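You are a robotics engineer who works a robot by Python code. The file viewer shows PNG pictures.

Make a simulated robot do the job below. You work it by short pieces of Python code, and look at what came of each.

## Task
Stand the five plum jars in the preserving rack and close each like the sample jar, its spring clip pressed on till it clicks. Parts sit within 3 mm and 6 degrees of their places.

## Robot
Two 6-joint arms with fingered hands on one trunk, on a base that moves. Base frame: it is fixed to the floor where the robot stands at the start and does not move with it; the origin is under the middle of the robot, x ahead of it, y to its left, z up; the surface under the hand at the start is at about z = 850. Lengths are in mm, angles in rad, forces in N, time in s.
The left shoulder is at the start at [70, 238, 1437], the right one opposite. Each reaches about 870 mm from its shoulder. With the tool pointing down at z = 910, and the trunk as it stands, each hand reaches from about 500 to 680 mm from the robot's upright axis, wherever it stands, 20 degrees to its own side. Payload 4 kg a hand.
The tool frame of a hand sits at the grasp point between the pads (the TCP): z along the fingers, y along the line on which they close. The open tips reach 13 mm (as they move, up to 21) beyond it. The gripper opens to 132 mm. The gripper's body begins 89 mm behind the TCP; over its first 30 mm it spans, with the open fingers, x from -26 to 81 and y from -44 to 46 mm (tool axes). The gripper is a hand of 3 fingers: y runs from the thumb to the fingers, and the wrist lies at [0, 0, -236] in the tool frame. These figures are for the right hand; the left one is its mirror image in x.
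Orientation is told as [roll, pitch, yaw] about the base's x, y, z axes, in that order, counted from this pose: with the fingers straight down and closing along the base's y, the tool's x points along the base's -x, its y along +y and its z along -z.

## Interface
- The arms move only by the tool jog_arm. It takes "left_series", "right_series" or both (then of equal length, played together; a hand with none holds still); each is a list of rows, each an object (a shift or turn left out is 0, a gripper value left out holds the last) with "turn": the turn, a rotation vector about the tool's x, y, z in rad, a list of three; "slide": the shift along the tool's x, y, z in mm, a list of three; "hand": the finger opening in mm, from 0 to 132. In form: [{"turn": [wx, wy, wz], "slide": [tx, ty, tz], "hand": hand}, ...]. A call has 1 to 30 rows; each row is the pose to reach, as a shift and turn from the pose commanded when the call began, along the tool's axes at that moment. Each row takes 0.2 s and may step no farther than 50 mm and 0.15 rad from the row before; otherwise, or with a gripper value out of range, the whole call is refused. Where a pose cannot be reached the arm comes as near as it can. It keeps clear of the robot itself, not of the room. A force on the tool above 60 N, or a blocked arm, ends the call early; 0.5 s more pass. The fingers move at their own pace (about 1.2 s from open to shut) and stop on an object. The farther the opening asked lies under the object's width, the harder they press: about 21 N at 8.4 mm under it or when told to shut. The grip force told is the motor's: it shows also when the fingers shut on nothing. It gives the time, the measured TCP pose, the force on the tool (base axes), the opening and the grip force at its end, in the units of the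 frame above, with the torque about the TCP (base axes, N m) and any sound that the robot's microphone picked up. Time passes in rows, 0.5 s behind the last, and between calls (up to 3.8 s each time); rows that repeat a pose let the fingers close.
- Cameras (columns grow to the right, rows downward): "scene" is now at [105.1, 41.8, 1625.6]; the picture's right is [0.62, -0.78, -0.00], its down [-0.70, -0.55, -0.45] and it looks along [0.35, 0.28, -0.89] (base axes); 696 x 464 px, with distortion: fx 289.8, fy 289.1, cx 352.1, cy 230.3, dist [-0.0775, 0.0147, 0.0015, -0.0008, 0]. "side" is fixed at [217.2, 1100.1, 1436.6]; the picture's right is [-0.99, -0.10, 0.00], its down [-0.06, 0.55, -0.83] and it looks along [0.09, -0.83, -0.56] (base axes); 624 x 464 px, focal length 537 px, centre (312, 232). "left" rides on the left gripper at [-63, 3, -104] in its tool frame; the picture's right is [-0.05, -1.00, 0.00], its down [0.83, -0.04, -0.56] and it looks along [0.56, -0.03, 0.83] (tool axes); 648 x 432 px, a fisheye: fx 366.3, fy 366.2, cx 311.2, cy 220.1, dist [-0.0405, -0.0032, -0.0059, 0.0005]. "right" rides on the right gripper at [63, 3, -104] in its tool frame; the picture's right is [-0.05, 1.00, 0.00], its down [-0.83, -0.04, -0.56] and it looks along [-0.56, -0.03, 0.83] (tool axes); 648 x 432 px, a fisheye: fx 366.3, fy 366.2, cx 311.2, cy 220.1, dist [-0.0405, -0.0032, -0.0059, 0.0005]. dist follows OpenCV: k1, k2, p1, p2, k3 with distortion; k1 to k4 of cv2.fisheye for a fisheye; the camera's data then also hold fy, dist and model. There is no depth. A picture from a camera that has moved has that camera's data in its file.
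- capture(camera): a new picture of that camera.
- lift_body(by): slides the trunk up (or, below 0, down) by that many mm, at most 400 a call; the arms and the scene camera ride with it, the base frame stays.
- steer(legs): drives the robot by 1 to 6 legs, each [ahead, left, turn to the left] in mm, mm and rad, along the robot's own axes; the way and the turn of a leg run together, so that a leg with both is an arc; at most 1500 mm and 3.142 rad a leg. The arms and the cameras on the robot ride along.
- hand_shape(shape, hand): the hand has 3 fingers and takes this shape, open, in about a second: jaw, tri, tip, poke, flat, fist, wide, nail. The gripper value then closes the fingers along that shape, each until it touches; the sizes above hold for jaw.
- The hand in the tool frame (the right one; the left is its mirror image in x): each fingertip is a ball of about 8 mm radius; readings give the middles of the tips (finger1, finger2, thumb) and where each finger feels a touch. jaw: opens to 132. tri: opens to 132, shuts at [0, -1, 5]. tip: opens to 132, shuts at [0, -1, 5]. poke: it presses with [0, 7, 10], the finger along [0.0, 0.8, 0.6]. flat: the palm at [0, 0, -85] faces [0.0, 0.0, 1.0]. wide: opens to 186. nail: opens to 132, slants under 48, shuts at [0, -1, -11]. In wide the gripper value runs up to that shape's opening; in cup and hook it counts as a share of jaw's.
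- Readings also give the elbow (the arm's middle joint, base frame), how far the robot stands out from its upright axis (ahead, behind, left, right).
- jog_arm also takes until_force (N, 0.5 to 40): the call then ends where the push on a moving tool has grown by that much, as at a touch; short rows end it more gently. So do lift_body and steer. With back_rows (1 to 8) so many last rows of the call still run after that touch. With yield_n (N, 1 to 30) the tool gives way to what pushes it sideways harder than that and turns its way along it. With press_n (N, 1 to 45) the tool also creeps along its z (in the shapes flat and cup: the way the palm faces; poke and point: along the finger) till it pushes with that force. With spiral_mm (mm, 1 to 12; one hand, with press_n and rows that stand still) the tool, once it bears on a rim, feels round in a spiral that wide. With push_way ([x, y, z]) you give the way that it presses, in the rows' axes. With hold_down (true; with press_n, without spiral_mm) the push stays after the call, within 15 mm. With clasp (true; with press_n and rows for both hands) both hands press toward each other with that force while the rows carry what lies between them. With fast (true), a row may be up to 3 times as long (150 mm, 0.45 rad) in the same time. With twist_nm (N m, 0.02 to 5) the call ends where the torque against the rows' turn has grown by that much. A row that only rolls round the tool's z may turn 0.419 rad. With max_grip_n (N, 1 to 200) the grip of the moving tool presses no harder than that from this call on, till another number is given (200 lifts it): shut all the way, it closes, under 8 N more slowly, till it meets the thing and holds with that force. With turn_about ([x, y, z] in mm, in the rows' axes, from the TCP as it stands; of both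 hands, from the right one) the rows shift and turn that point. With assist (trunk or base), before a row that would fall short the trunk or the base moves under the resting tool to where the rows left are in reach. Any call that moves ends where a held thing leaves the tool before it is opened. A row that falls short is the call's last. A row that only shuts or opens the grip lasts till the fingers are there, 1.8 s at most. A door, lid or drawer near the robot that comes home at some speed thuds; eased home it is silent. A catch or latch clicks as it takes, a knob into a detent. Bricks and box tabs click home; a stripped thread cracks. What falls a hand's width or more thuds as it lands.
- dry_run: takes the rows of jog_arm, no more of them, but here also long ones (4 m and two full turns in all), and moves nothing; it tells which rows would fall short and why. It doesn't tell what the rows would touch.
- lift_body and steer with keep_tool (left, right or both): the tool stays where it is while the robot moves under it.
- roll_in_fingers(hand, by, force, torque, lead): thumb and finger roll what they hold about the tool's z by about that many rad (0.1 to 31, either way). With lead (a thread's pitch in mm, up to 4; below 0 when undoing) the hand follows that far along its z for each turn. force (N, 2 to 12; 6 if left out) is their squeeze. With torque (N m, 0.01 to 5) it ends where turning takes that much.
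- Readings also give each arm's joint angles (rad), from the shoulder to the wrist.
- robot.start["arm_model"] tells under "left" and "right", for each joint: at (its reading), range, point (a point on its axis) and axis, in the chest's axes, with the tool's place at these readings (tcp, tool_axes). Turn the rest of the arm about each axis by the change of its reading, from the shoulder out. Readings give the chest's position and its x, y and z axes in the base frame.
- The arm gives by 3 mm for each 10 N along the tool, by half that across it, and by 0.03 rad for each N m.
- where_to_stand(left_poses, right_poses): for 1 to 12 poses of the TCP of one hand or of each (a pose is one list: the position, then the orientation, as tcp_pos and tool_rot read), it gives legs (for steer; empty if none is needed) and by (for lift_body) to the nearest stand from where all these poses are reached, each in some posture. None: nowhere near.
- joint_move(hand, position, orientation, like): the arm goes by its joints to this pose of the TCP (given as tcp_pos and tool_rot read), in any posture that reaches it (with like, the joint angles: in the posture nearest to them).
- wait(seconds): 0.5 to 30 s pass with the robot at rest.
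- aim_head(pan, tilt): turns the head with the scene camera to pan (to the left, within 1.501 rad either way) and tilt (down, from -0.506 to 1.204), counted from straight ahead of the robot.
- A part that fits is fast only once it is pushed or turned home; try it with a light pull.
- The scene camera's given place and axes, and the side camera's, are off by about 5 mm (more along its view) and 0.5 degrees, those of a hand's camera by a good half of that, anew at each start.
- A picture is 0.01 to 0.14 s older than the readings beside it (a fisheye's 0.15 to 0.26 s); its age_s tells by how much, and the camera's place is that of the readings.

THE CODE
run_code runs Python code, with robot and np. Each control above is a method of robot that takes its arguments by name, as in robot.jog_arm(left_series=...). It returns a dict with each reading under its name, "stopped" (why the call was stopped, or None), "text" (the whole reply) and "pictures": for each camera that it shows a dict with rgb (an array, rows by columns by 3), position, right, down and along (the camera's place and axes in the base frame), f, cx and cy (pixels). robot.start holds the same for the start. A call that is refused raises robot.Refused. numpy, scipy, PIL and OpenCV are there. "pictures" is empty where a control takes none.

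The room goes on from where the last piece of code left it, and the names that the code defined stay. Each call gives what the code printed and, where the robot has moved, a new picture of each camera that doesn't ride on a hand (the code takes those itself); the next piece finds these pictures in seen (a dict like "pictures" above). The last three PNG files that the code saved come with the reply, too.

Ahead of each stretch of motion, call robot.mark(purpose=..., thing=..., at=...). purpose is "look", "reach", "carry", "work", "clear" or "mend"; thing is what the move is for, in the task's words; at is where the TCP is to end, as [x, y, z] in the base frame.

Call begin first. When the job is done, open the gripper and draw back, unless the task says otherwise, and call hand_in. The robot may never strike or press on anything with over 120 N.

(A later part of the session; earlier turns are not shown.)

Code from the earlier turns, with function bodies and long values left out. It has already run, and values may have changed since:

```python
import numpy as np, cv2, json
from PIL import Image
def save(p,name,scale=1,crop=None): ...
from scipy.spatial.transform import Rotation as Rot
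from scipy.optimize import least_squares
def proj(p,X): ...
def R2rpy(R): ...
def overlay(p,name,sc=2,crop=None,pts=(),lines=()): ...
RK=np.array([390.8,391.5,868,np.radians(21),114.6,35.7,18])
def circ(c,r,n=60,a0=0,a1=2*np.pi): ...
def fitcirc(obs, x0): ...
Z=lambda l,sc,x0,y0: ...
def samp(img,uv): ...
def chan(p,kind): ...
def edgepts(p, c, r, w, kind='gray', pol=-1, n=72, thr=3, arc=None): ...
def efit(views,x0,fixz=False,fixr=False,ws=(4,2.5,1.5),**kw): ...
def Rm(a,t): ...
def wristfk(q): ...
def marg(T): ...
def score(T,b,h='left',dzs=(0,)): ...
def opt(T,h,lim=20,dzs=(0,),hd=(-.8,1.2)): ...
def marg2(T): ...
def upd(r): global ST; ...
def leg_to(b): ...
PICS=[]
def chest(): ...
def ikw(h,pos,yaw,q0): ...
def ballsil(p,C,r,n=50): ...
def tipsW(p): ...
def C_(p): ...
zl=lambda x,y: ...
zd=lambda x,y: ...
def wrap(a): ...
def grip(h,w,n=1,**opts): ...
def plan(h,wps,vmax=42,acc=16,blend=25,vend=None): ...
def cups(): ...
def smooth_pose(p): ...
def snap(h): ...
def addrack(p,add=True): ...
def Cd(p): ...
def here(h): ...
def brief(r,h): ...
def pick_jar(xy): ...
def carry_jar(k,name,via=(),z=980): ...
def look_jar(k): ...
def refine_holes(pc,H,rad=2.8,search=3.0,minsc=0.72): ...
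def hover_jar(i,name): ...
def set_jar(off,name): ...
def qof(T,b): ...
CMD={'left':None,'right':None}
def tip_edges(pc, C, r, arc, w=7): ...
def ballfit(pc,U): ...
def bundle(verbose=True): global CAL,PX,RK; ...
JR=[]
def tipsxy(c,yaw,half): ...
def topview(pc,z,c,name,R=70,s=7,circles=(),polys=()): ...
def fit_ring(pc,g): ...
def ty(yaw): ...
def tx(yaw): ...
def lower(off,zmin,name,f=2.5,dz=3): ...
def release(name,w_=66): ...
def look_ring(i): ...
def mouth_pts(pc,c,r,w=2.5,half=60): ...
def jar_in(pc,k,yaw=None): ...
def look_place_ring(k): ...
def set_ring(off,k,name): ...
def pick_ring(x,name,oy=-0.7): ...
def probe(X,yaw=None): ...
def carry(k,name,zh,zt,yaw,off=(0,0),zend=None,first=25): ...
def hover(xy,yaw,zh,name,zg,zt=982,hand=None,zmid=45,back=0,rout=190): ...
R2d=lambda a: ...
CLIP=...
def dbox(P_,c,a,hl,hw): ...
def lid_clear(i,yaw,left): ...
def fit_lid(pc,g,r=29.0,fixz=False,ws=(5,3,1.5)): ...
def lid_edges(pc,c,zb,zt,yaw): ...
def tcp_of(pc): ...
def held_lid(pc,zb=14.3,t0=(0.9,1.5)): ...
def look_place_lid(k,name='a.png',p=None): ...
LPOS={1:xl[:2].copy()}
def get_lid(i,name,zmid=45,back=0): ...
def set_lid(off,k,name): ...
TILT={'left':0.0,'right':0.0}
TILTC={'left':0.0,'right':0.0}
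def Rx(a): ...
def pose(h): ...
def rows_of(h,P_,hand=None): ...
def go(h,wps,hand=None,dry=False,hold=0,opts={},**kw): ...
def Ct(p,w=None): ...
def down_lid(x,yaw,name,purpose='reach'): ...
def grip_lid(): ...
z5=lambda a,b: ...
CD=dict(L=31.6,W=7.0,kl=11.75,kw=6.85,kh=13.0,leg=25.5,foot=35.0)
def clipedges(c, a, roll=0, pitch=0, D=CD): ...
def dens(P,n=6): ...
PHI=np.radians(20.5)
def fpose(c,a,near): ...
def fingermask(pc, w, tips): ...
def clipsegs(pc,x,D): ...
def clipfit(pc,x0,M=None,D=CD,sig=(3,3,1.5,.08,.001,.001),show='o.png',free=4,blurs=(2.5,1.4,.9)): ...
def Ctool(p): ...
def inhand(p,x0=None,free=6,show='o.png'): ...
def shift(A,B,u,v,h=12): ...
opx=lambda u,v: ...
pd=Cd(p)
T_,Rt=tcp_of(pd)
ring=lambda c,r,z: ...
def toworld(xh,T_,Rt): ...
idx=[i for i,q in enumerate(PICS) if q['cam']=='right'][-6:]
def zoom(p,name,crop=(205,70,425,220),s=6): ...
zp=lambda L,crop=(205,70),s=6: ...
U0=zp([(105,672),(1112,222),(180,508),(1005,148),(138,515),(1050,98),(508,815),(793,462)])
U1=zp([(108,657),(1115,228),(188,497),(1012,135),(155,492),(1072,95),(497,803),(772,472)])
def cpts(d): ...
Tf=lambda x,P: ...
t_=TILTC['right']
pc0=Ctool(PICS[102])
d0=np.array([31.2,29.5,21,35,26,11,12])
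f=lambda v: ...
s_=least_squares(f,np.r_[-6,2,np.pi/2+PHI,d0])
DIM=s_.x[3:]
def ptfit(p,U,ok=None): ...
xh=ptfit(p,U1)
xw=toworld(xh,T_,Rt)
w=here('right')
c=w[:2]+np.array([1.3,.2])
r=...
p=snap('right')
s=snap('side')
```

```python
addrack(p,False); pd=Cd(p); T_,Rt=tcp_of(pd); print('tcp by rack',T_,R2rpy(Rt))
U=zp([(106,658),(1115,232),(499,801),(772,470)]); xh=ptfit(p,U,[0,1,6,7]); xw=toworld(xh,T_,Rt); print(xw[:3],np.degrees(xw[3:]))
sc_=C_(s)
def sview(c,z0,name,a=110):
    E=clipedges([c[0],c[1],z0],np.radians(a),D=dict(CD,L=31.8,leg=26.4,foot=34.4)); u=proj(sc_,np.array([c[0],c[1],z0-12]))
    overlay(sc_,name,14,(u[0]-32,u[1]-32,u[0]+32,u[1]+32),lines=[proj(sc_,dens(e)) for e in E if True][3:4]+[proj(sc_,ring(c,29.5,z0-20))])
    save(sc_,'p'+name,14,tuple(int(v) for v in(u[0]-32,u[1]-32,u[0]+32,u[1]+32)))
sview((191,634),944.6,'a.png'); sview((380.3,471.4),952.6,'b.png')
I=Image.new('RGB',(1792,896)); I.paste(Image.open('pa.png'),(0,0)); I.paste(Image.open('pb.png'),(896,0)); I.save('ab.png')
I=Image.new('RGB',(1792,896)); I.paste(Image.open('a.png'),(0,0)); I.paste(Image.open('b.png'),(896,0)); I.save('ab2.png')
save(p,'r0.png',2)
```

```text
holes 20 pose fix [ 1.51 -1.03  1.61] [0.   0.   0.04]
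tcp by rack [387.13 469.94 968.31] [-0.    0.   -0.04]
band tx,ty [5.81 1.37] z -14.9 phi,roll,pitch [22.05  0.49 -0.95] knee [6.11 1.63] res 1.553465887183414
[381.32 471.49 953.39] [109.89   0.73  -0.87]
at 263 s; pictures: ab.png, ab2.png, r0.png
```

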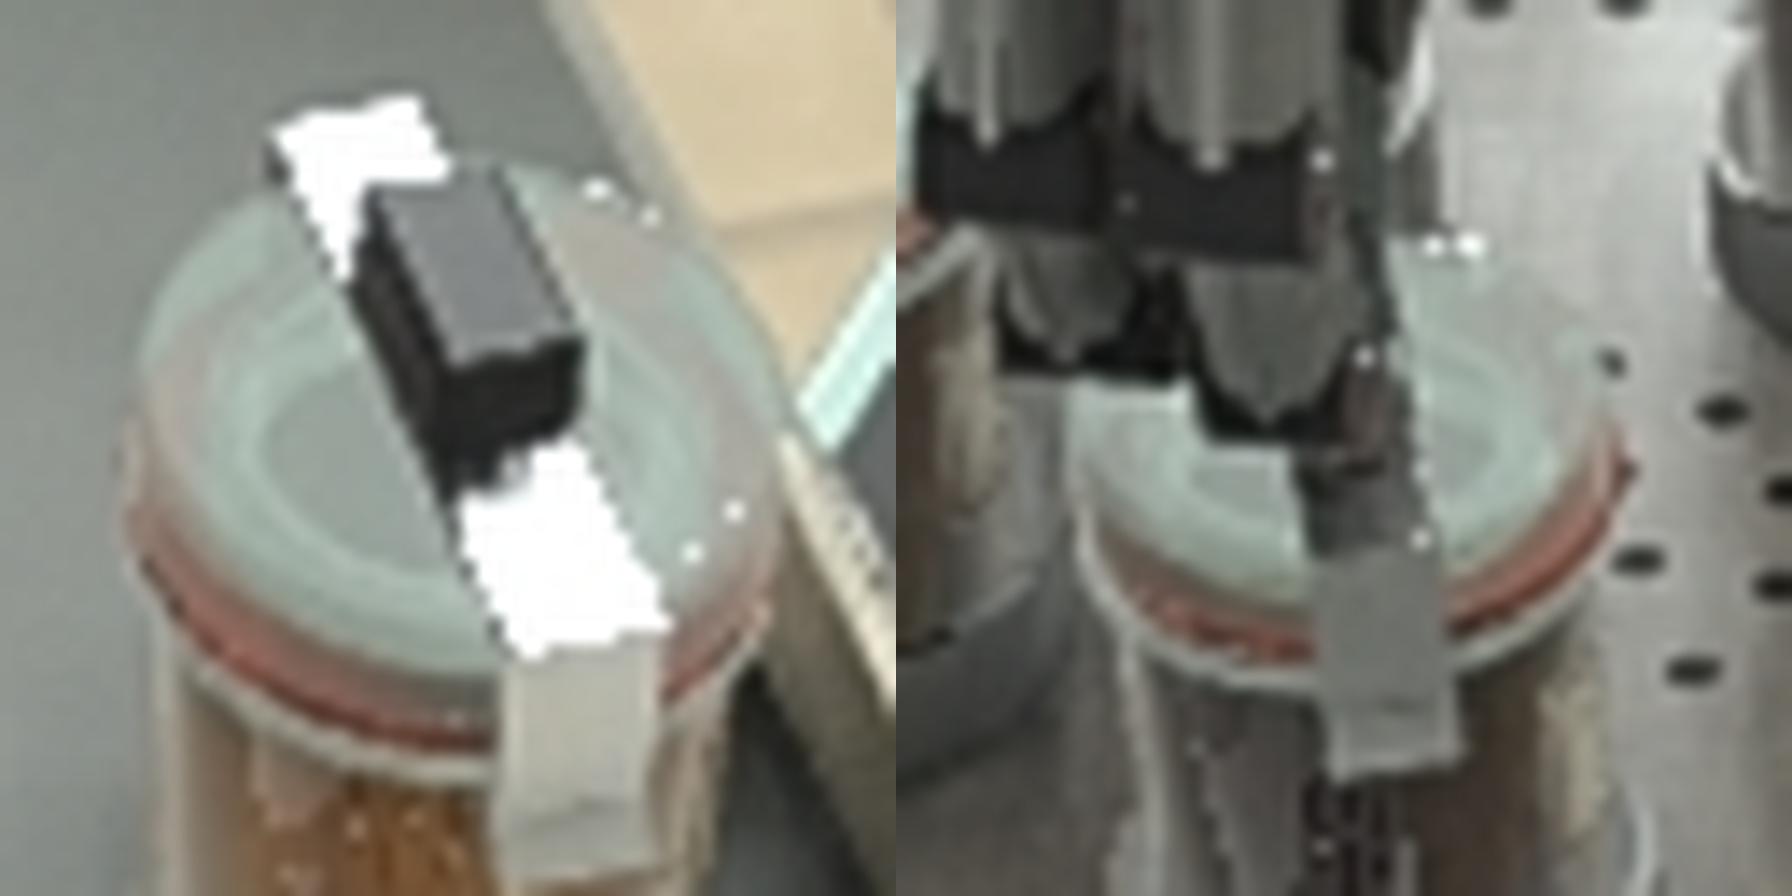

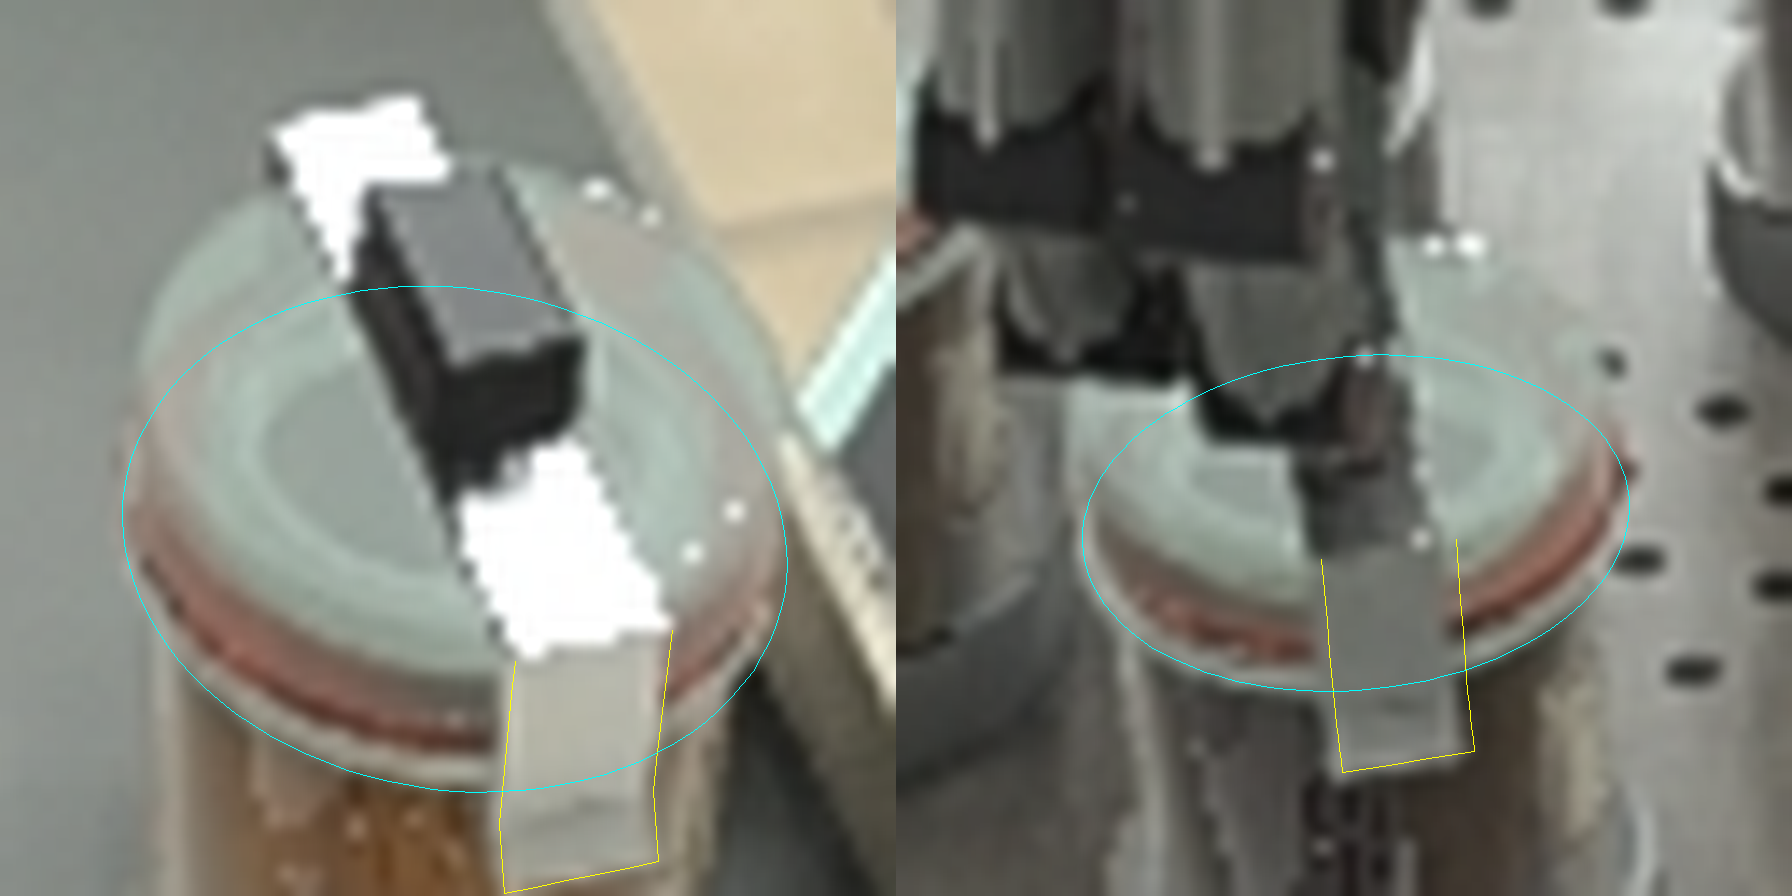

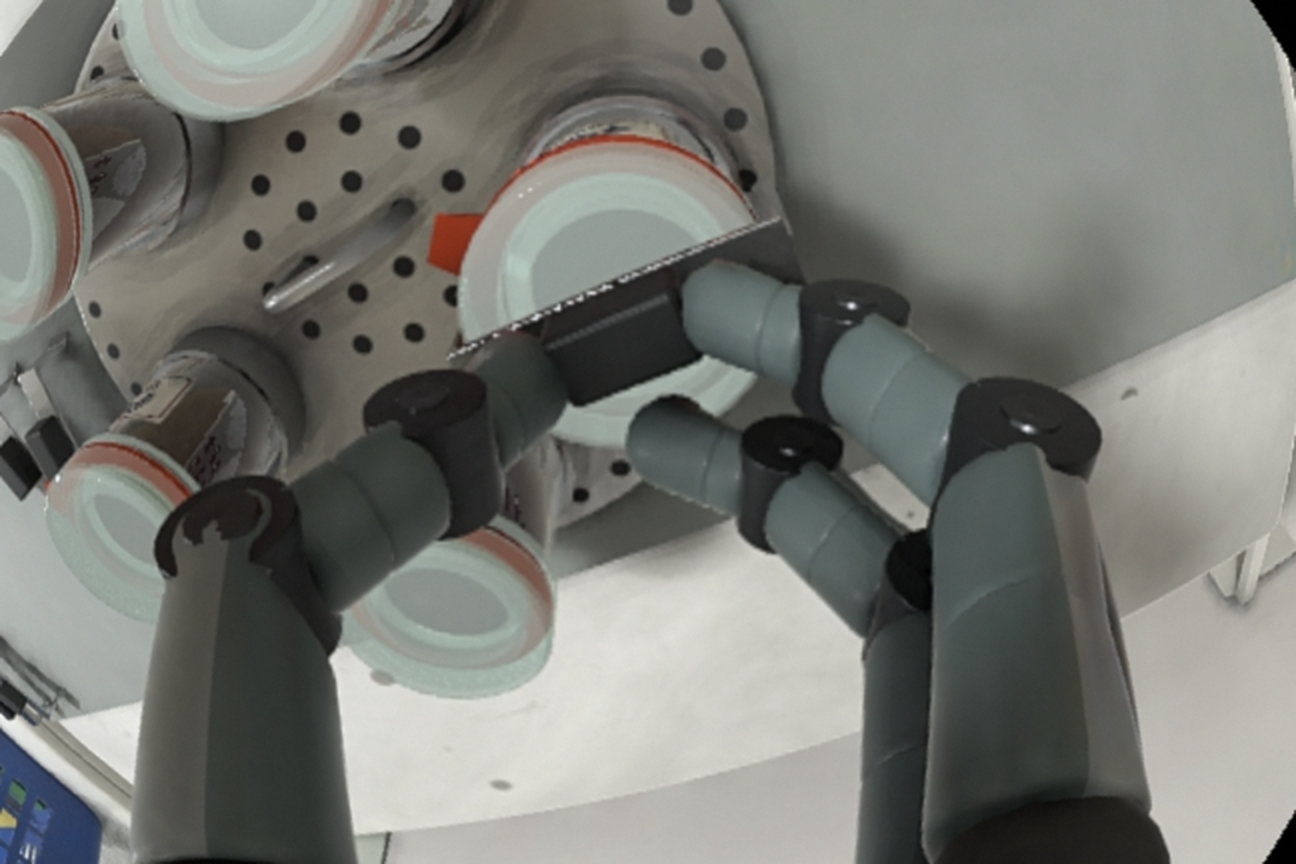

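```python
w=here('right'); robot.mark(purpose='work',thing='spring clip',at=[w[0],w[1],966])
r=upd(robot.jog_arm(right_series=[{}]*5,press_n=15)); brief(r,'right'); CMD['right']=None; print(r['right_fingertips'],r.get('right_mean force'))
p=snap('right'); addrack(p,False); pd=Cd(p); T_,Rt=tcp_of(pd); print('tcp by rack',T_,R2rpy(Rt)); zoom(p,'z1.png')
s=snap('side'); sc_=C_(s); sview((380.3,471.4),952.6,'b.png')
```

```text
t 264.8 pos [387.2 470.  967.3] rot [0.001, 0.003, -0.038] F [-1.9, -1.2, 14.2] T [-0.02, 0.12, -0.01] w 16.6 g 11.2 stop:  [] [[10.4, 13.8, 8.0], None, [0.4, -12.8, 7.2]]
[[12.6, 17.7, 5.5], [-11.8, 6.1, 1.8], [-0.3, -15.9, 2.6]] [-1.71, -0.62, 11.75]
holes 19 pose fix [ 0.92 -0.63  0.84] [-0.04 -0.01 -0.02]
tcp by rack [387.09 470.55 967.19] [ 0.    0.   -0.04]
at 265 s; pictures: scene, side, z1.png, b.png, pb.png
```

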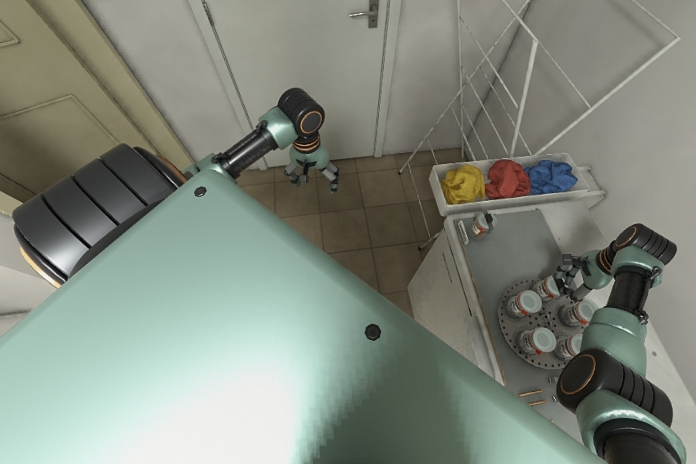

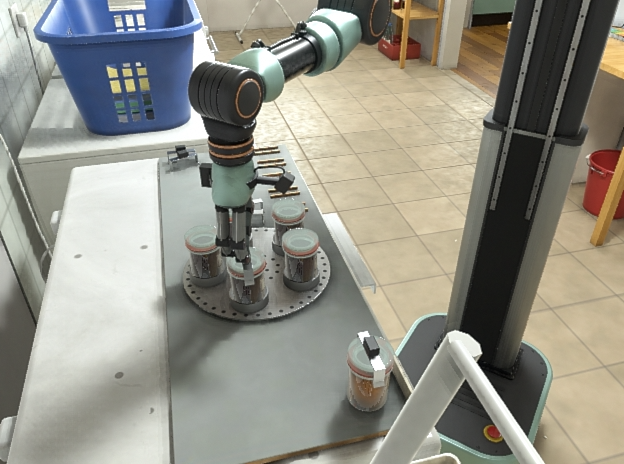

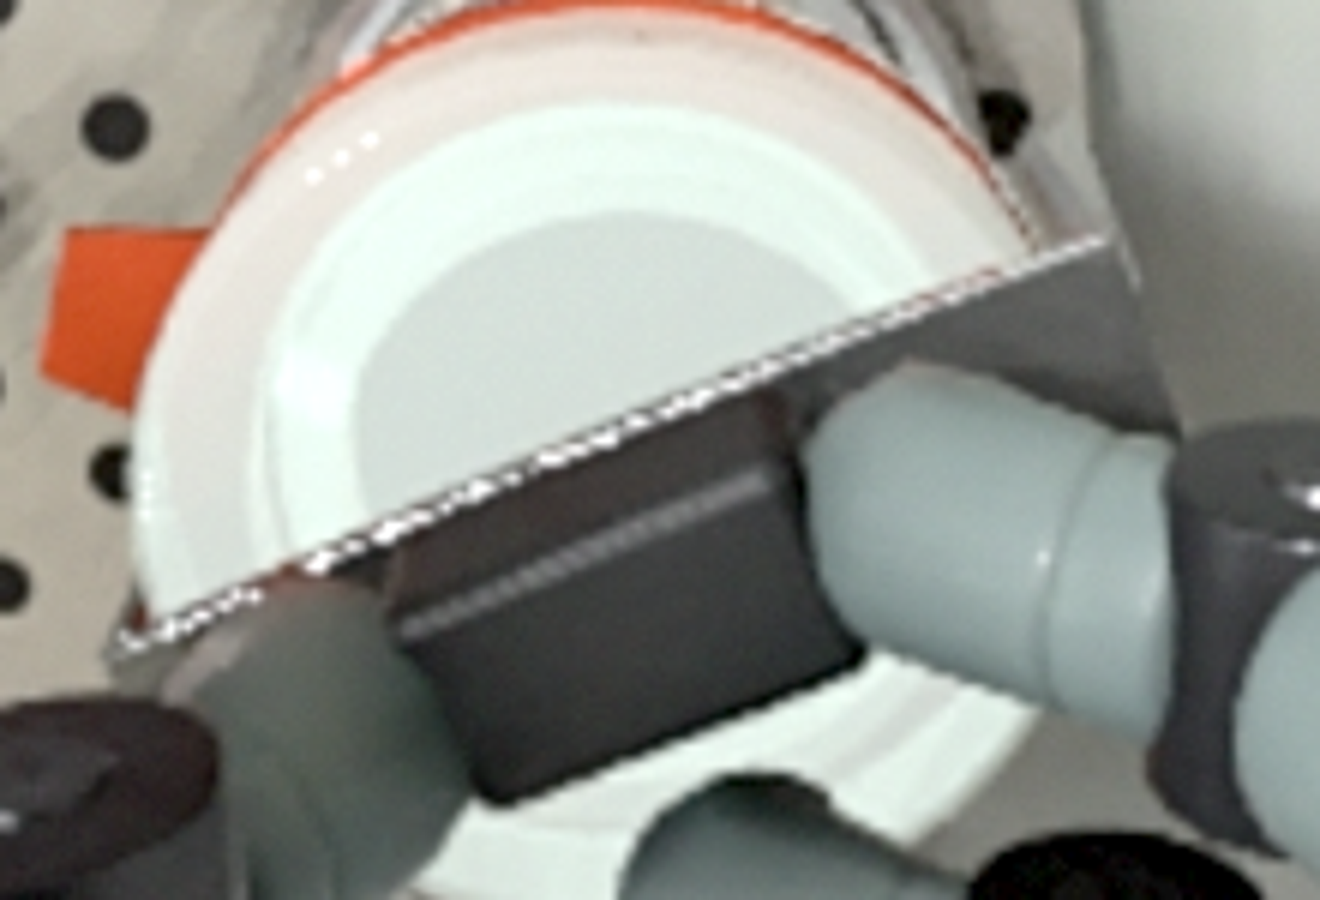

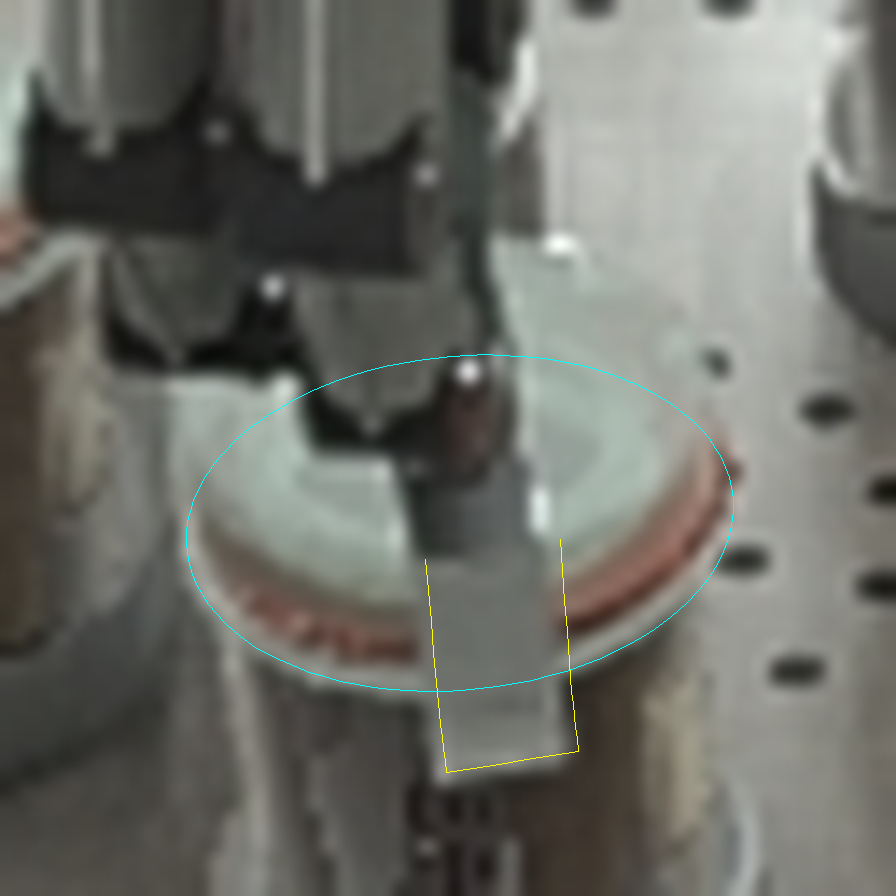

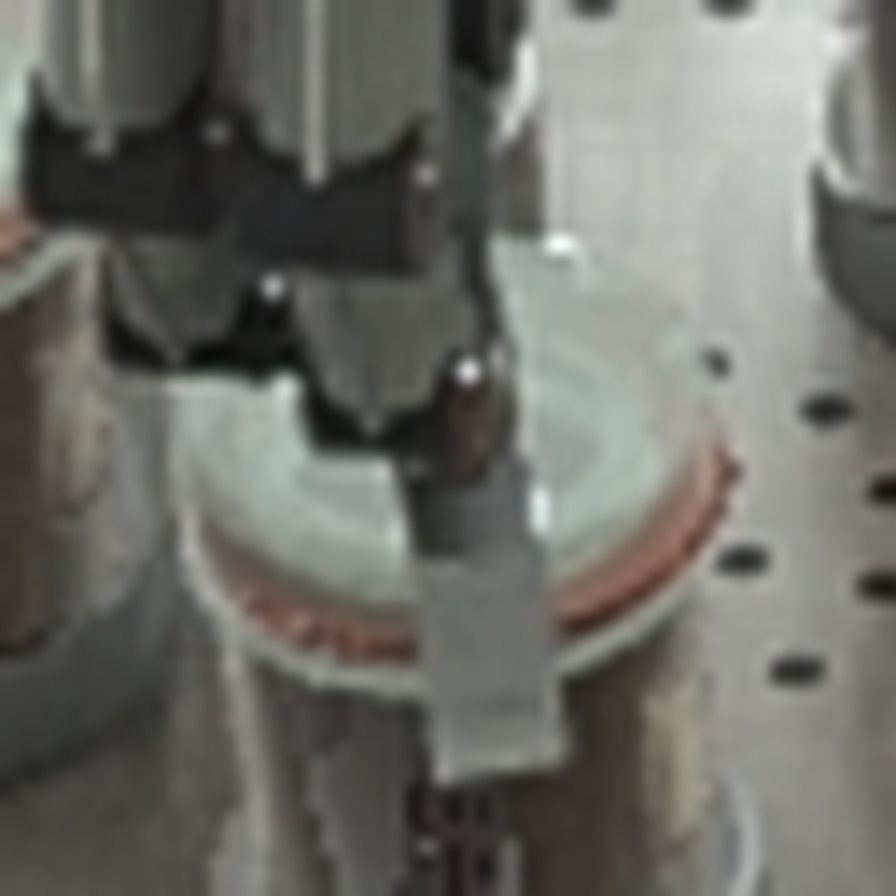

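```python
w=here('right'); robot.mark(purpose='work',thing='spring clip',at=[w[0],w[1],971])
rows=[{'slide':[0,0,-d]} for d in(2,4,5.5,6.5,7,7,7,7)]
r=upd(robot.jog_arm(right_series=rows)); brief(r,'right'); print(r['right_fingertips'],r.get('right_mean force'))
p=snap('right'); addrack(p,False); pd=Cd(p); T_,Rt=tcp_of(pd); print('tcp by rack',T_,R2rpy(Rt)); zoom(p,'z1.png')
s0=s; s=snap('side'); sc_=C_(s); sview((380.3,471.4),952.6,'b.png')
A=np.asarray(s0['rgb'],np.float32).mean(2); B=np.asarray(s['rgb'],np.float32).mean(2)
u=proj(sc_,np.array([380.3-10,471.4+28,915])).astype(int); print('jar shift px',shift(A,B,u[0],u[1],8))
```

```text
t 266.5 pos [387.1 469.3 968.4] rot [-0.003, 0.003, -0.038] F [-0.4, 0.1, 1.0] T [0.05, -0.02, -0.02] w 16.2 g 10.5 stop:  [] [[9.6, 13.1, 4.8], None, [1.9, -9.7, 3.4]]
[[12.6, 17.7, 5.5], [-12.2, 6.2, 2.3], [0.3, -15.5, 3.5]] [-0.65, -0.22, 1.08]
holes 19 pose fix [ 1.55 -0.49  0.55] [ 0.03 -0.04 -0.01]
tcp by rack [387.33 470.27 967.8 ] [-0.    0.   -0.04]
jar shift px [-0.09  0.05  0.95]
at 267 s; pictures: scene, side, z1.png, b.png, pb.png
```

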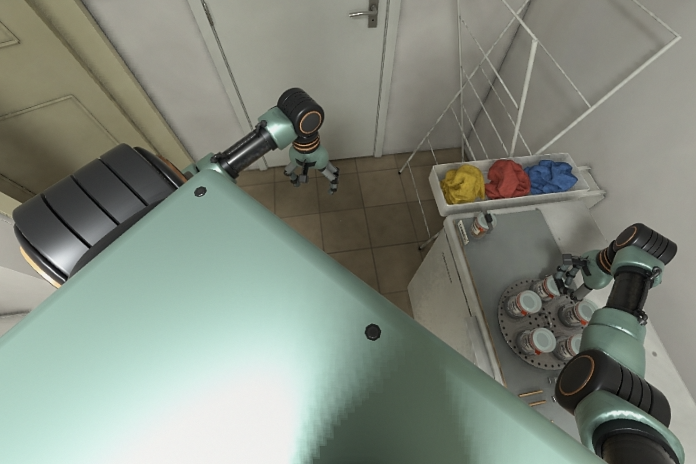

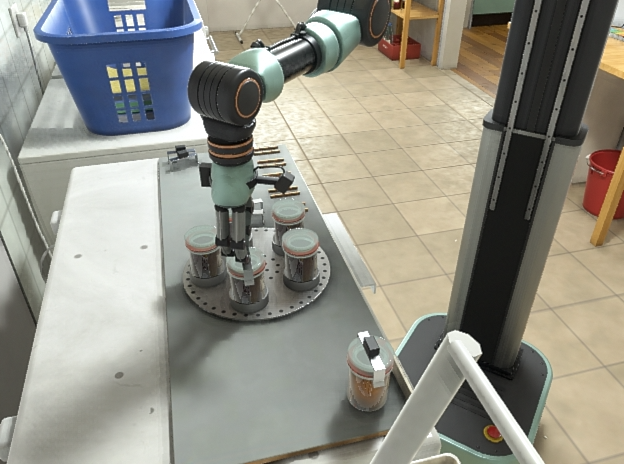

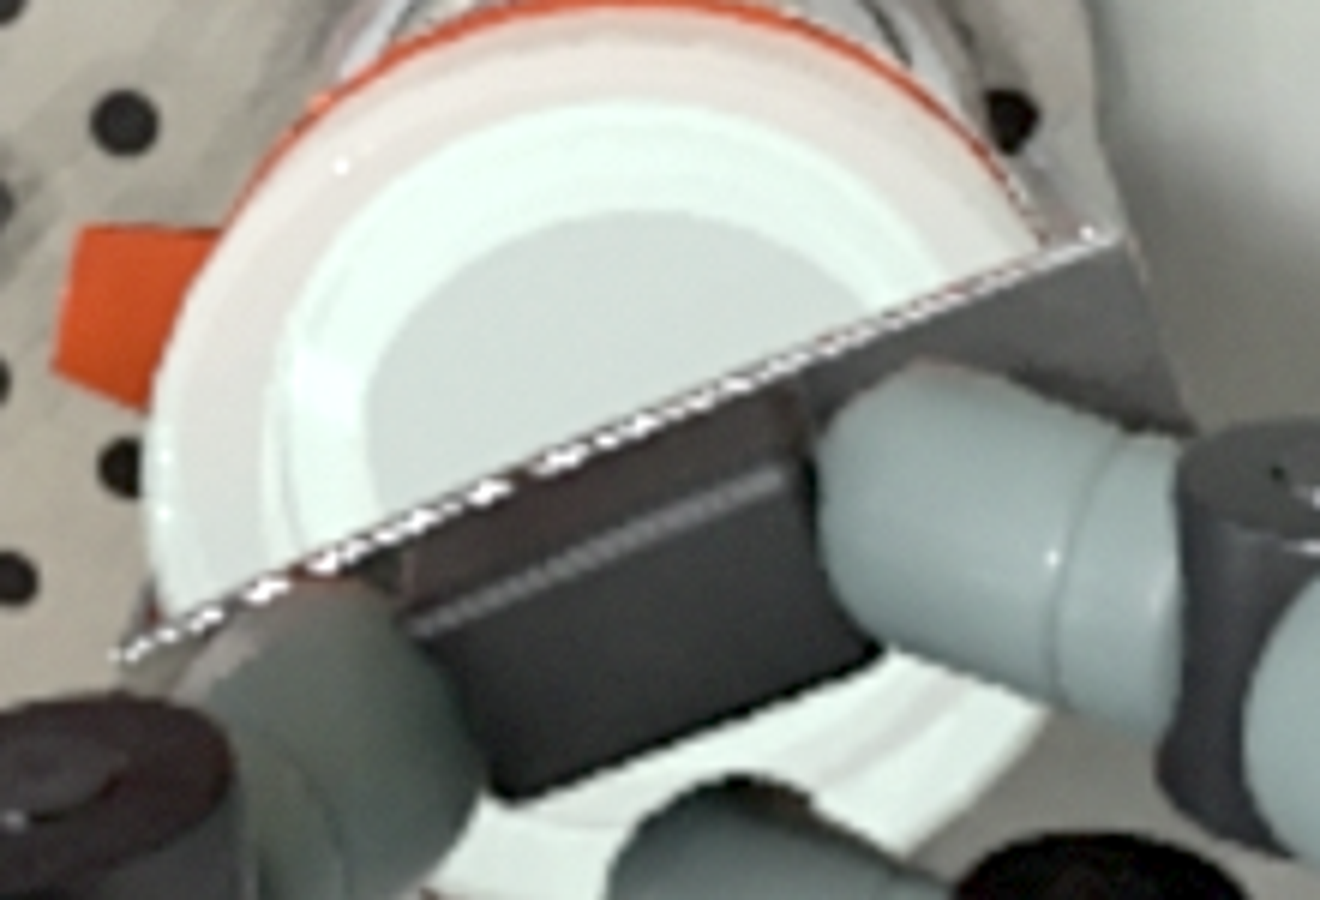

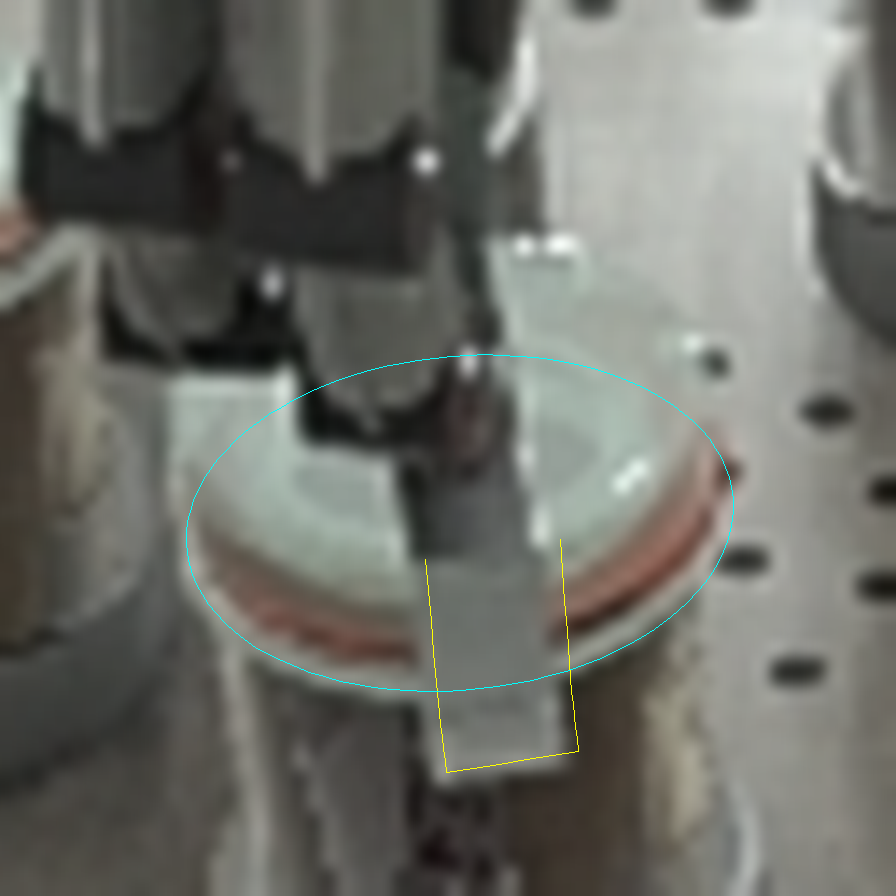

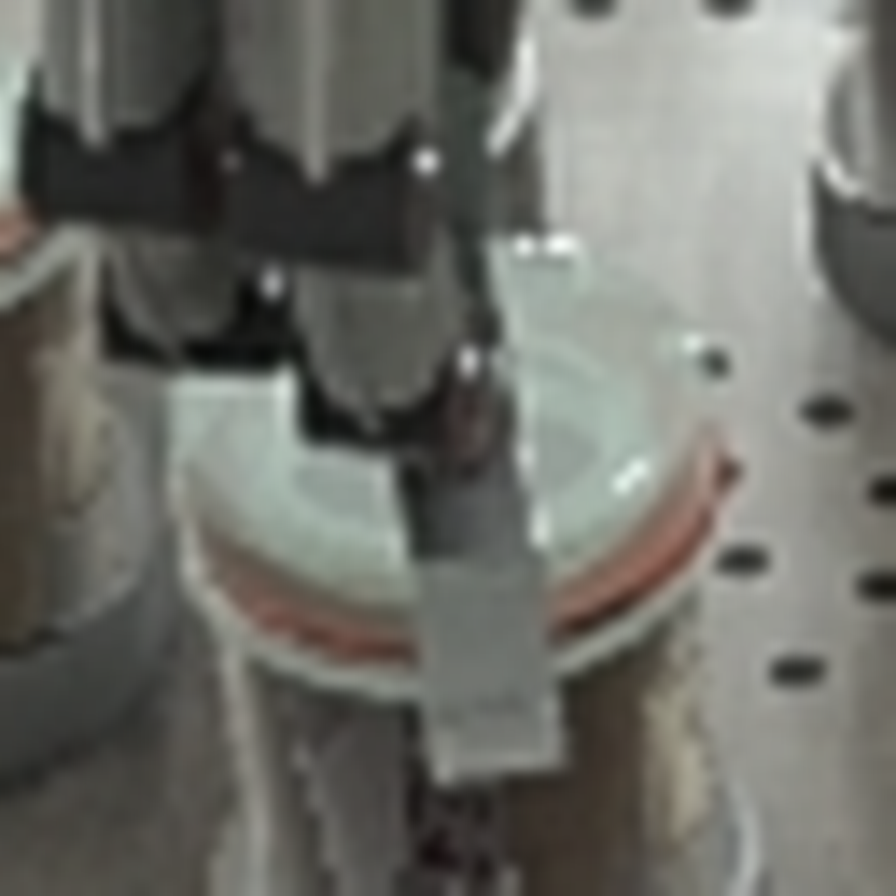

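```python
robot.mark(purpose='work',thing='spring clip',at=[w[0],w[1],971])
rows=[{'slide':[0,0,-d]} for d in(1.5,2.8,3.5,3.5,3.5,3.5)]
r=upd(robot.jog_arm(right_series=rows)); brief(r,'right'); print(r['right_fingertips'],r.get('right_mean force'))
p=snap('right'); addrack(p,False); pd=Cd(p); T_,Rt=tcp_of(pd); print('tcp by rack',T_,R2rpy(Rt)); zoom(p,'z1.png')
s=snap('side'); sc_=C_(s)
B=np.asarray(s['rgb'],np.float32).mean(2)
print('jar shift px',shift(A,B,u[0],u[1],8))
```

```text
t 268.0 pos [387.3 469.9 970. ] rot [-0.003, 0.003, -0.038] F [-0.7, 1.3, -2.9] T [0.04, 0.01, 0.01] w 15.2 g 8.9 stop:  [] [[9.2, 12.9, 6.6], None, [1.9, -9.7, 4.1]]
[[12.0, 18.1, 6.4], [-11.6, 8.7, 2.8], [0.3, -15.5, 3.5]] [0.03, 0.48, -2.83]
holes 19 pose fix [ 0.25 -1.31  1.17] [-0.08  0.04 -0.02]
tcp by rack [387.17 470.04 969.47] [-0.    0.   -0.04]
jar shift px [-0.08 -0.39  0.95]
at 268 s; pictures: scene, side, z1.png
```

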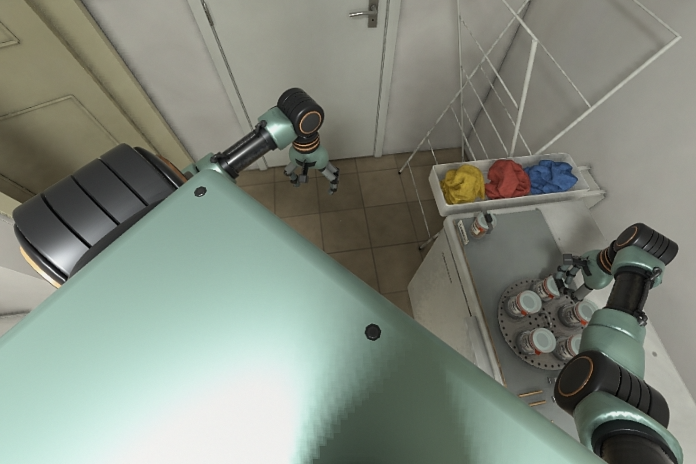

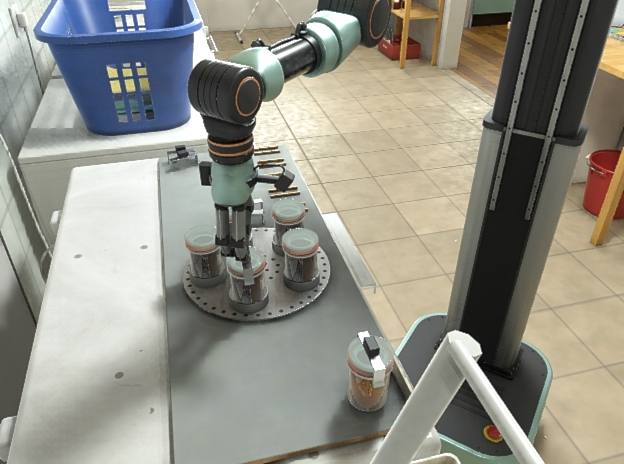

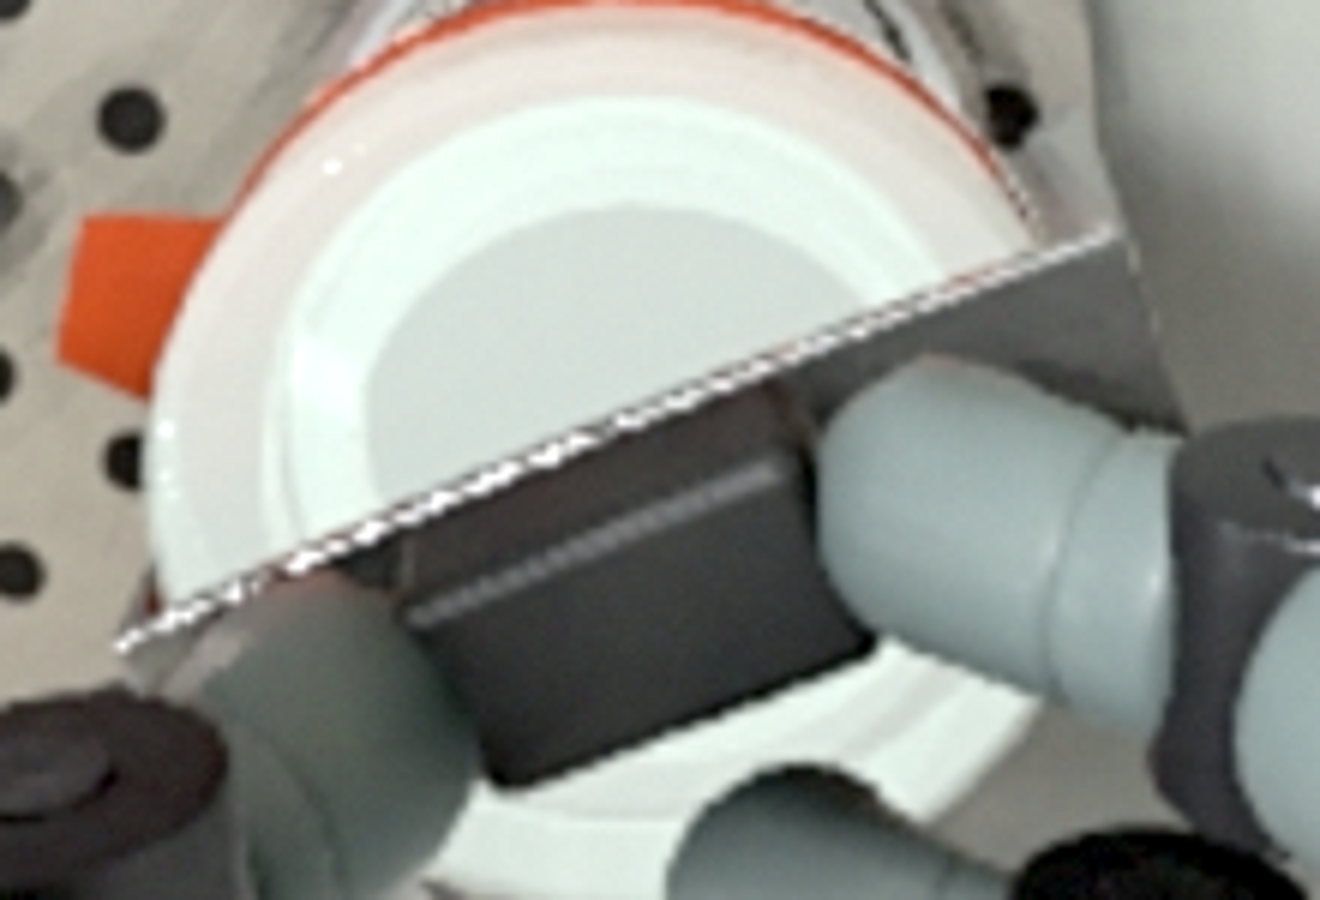

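```python
CD.update(L=31.8,kl=11.4,kh=11.9,kw=6.5,leg=26.4,foot=34.4); PHI=np.radians(21.5); KO=(6.0,0.5)
robot.mark(purpose='clear',thing='spring clip',at=[387,470,995])
r=upd(robot.jog_arm(right_series=[{'slide':[0,0,1.5]},{'slide':[0,0,2.3]},{'slide':[0,0,2.3],'hand':33}],max_grip_n=16)); brief(r,'right'); print(r['right_fingertips'])
def hoverclip(i,zh=918,zt=996):
    g=fpose(CLIP[i][:2],CLIP[i][2],1.5); TILT['right']=-0.05; w=here('right')
    robot.mark(purpose='reach',thing='spring clip',at=[g[0],g[1],900])
    d=g[:2]-w[:2]; Ld=np.linalg.norm(d); u=d/Ld
    ss=np.linspace(0,Ld,100); out=np.linalg.norm(w[:2]+ss[:,None]*u-RK[:2],axis=1)>200
    dy=wrap(g[2]-w[3])
    if out.any() and ss[out.argmax()]<Ld-40:
        s1=ss[out.argmax()]; m=w[:2]+u*s1; W=[[w[0],w[1],zt,w[3]],[m[0],m[1],zt,w[3]+dy*s1/Ld],[g[0],g[1],zh+30,g[2]],[g[0],g[1],zh,g[2]]]; bl=[16,40,22]
    else: W=[[w[0],w[1],zt,w[3]],[g[0],g[1],zt-3,g[2]],[g[0],g[1],zh,g[2]]]; bl=[16,32]
    kw=dict(vmax=42,acc=10,vend=4,blend=bl,hold=1)
    go('right',W,dry=True,**kw); r=go('right',W,hand=33,**kw); print(r['right_fingertips'])
    p=snap('right'); pc=Ct(p); w=here('right'); zoom(p,'z1.png',(190,50,440,230),5)
    x=clipfit(pc,[*CLIP[i][:2],886.5,CLIP[i][2]],fingermask(pc,w,p['tips']),sig=(3,3,1,.08,.001,.001),blurs=(4,2.5,1.4,.9)); print(x[:3],np.degrees(x[3]),'hand',w,'->',fpose(x,x[3],w[3]))
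    return p,x
p,x=hoverclip(0); save(p,'r0.png',2)
```

```text
t 269.8 pos [387.3 470.7 969.5] rot [-0.003, 0.003, -0.038] F [0.9, -0.7, -0.3] T [-0.02, -0.04, 0.0] w 33.3 g 0.1 stop:  [] 
[[11.5, 25.7, 4.5], [-12.3, 23.5, 4.9], [-0.2, -25.4, 3.7]]
t 274.8 pos [434.5 248.  917.2] rot [0.05, -0.002, 1.32] F [-0.7, -0.1, -0.8] T [0.02, 0.02, 0.0] w 33.1 g 0.0 stop:  [] 
   miss [ 1.03 -0.99 -0.8 ]
[[11.5, 25.7, 4.5], [-12.3, 23.5, 4.9], [-0.2, -25.4, 3.7]]
[430.84 246.69 888.15] 7.5008006609004445 hand [433.72 248.74 917.8    1.32] -> [432.78 252.39   1.33]
at 275 s; pictures: scene, side, z1.png, o.png, r0.png
```

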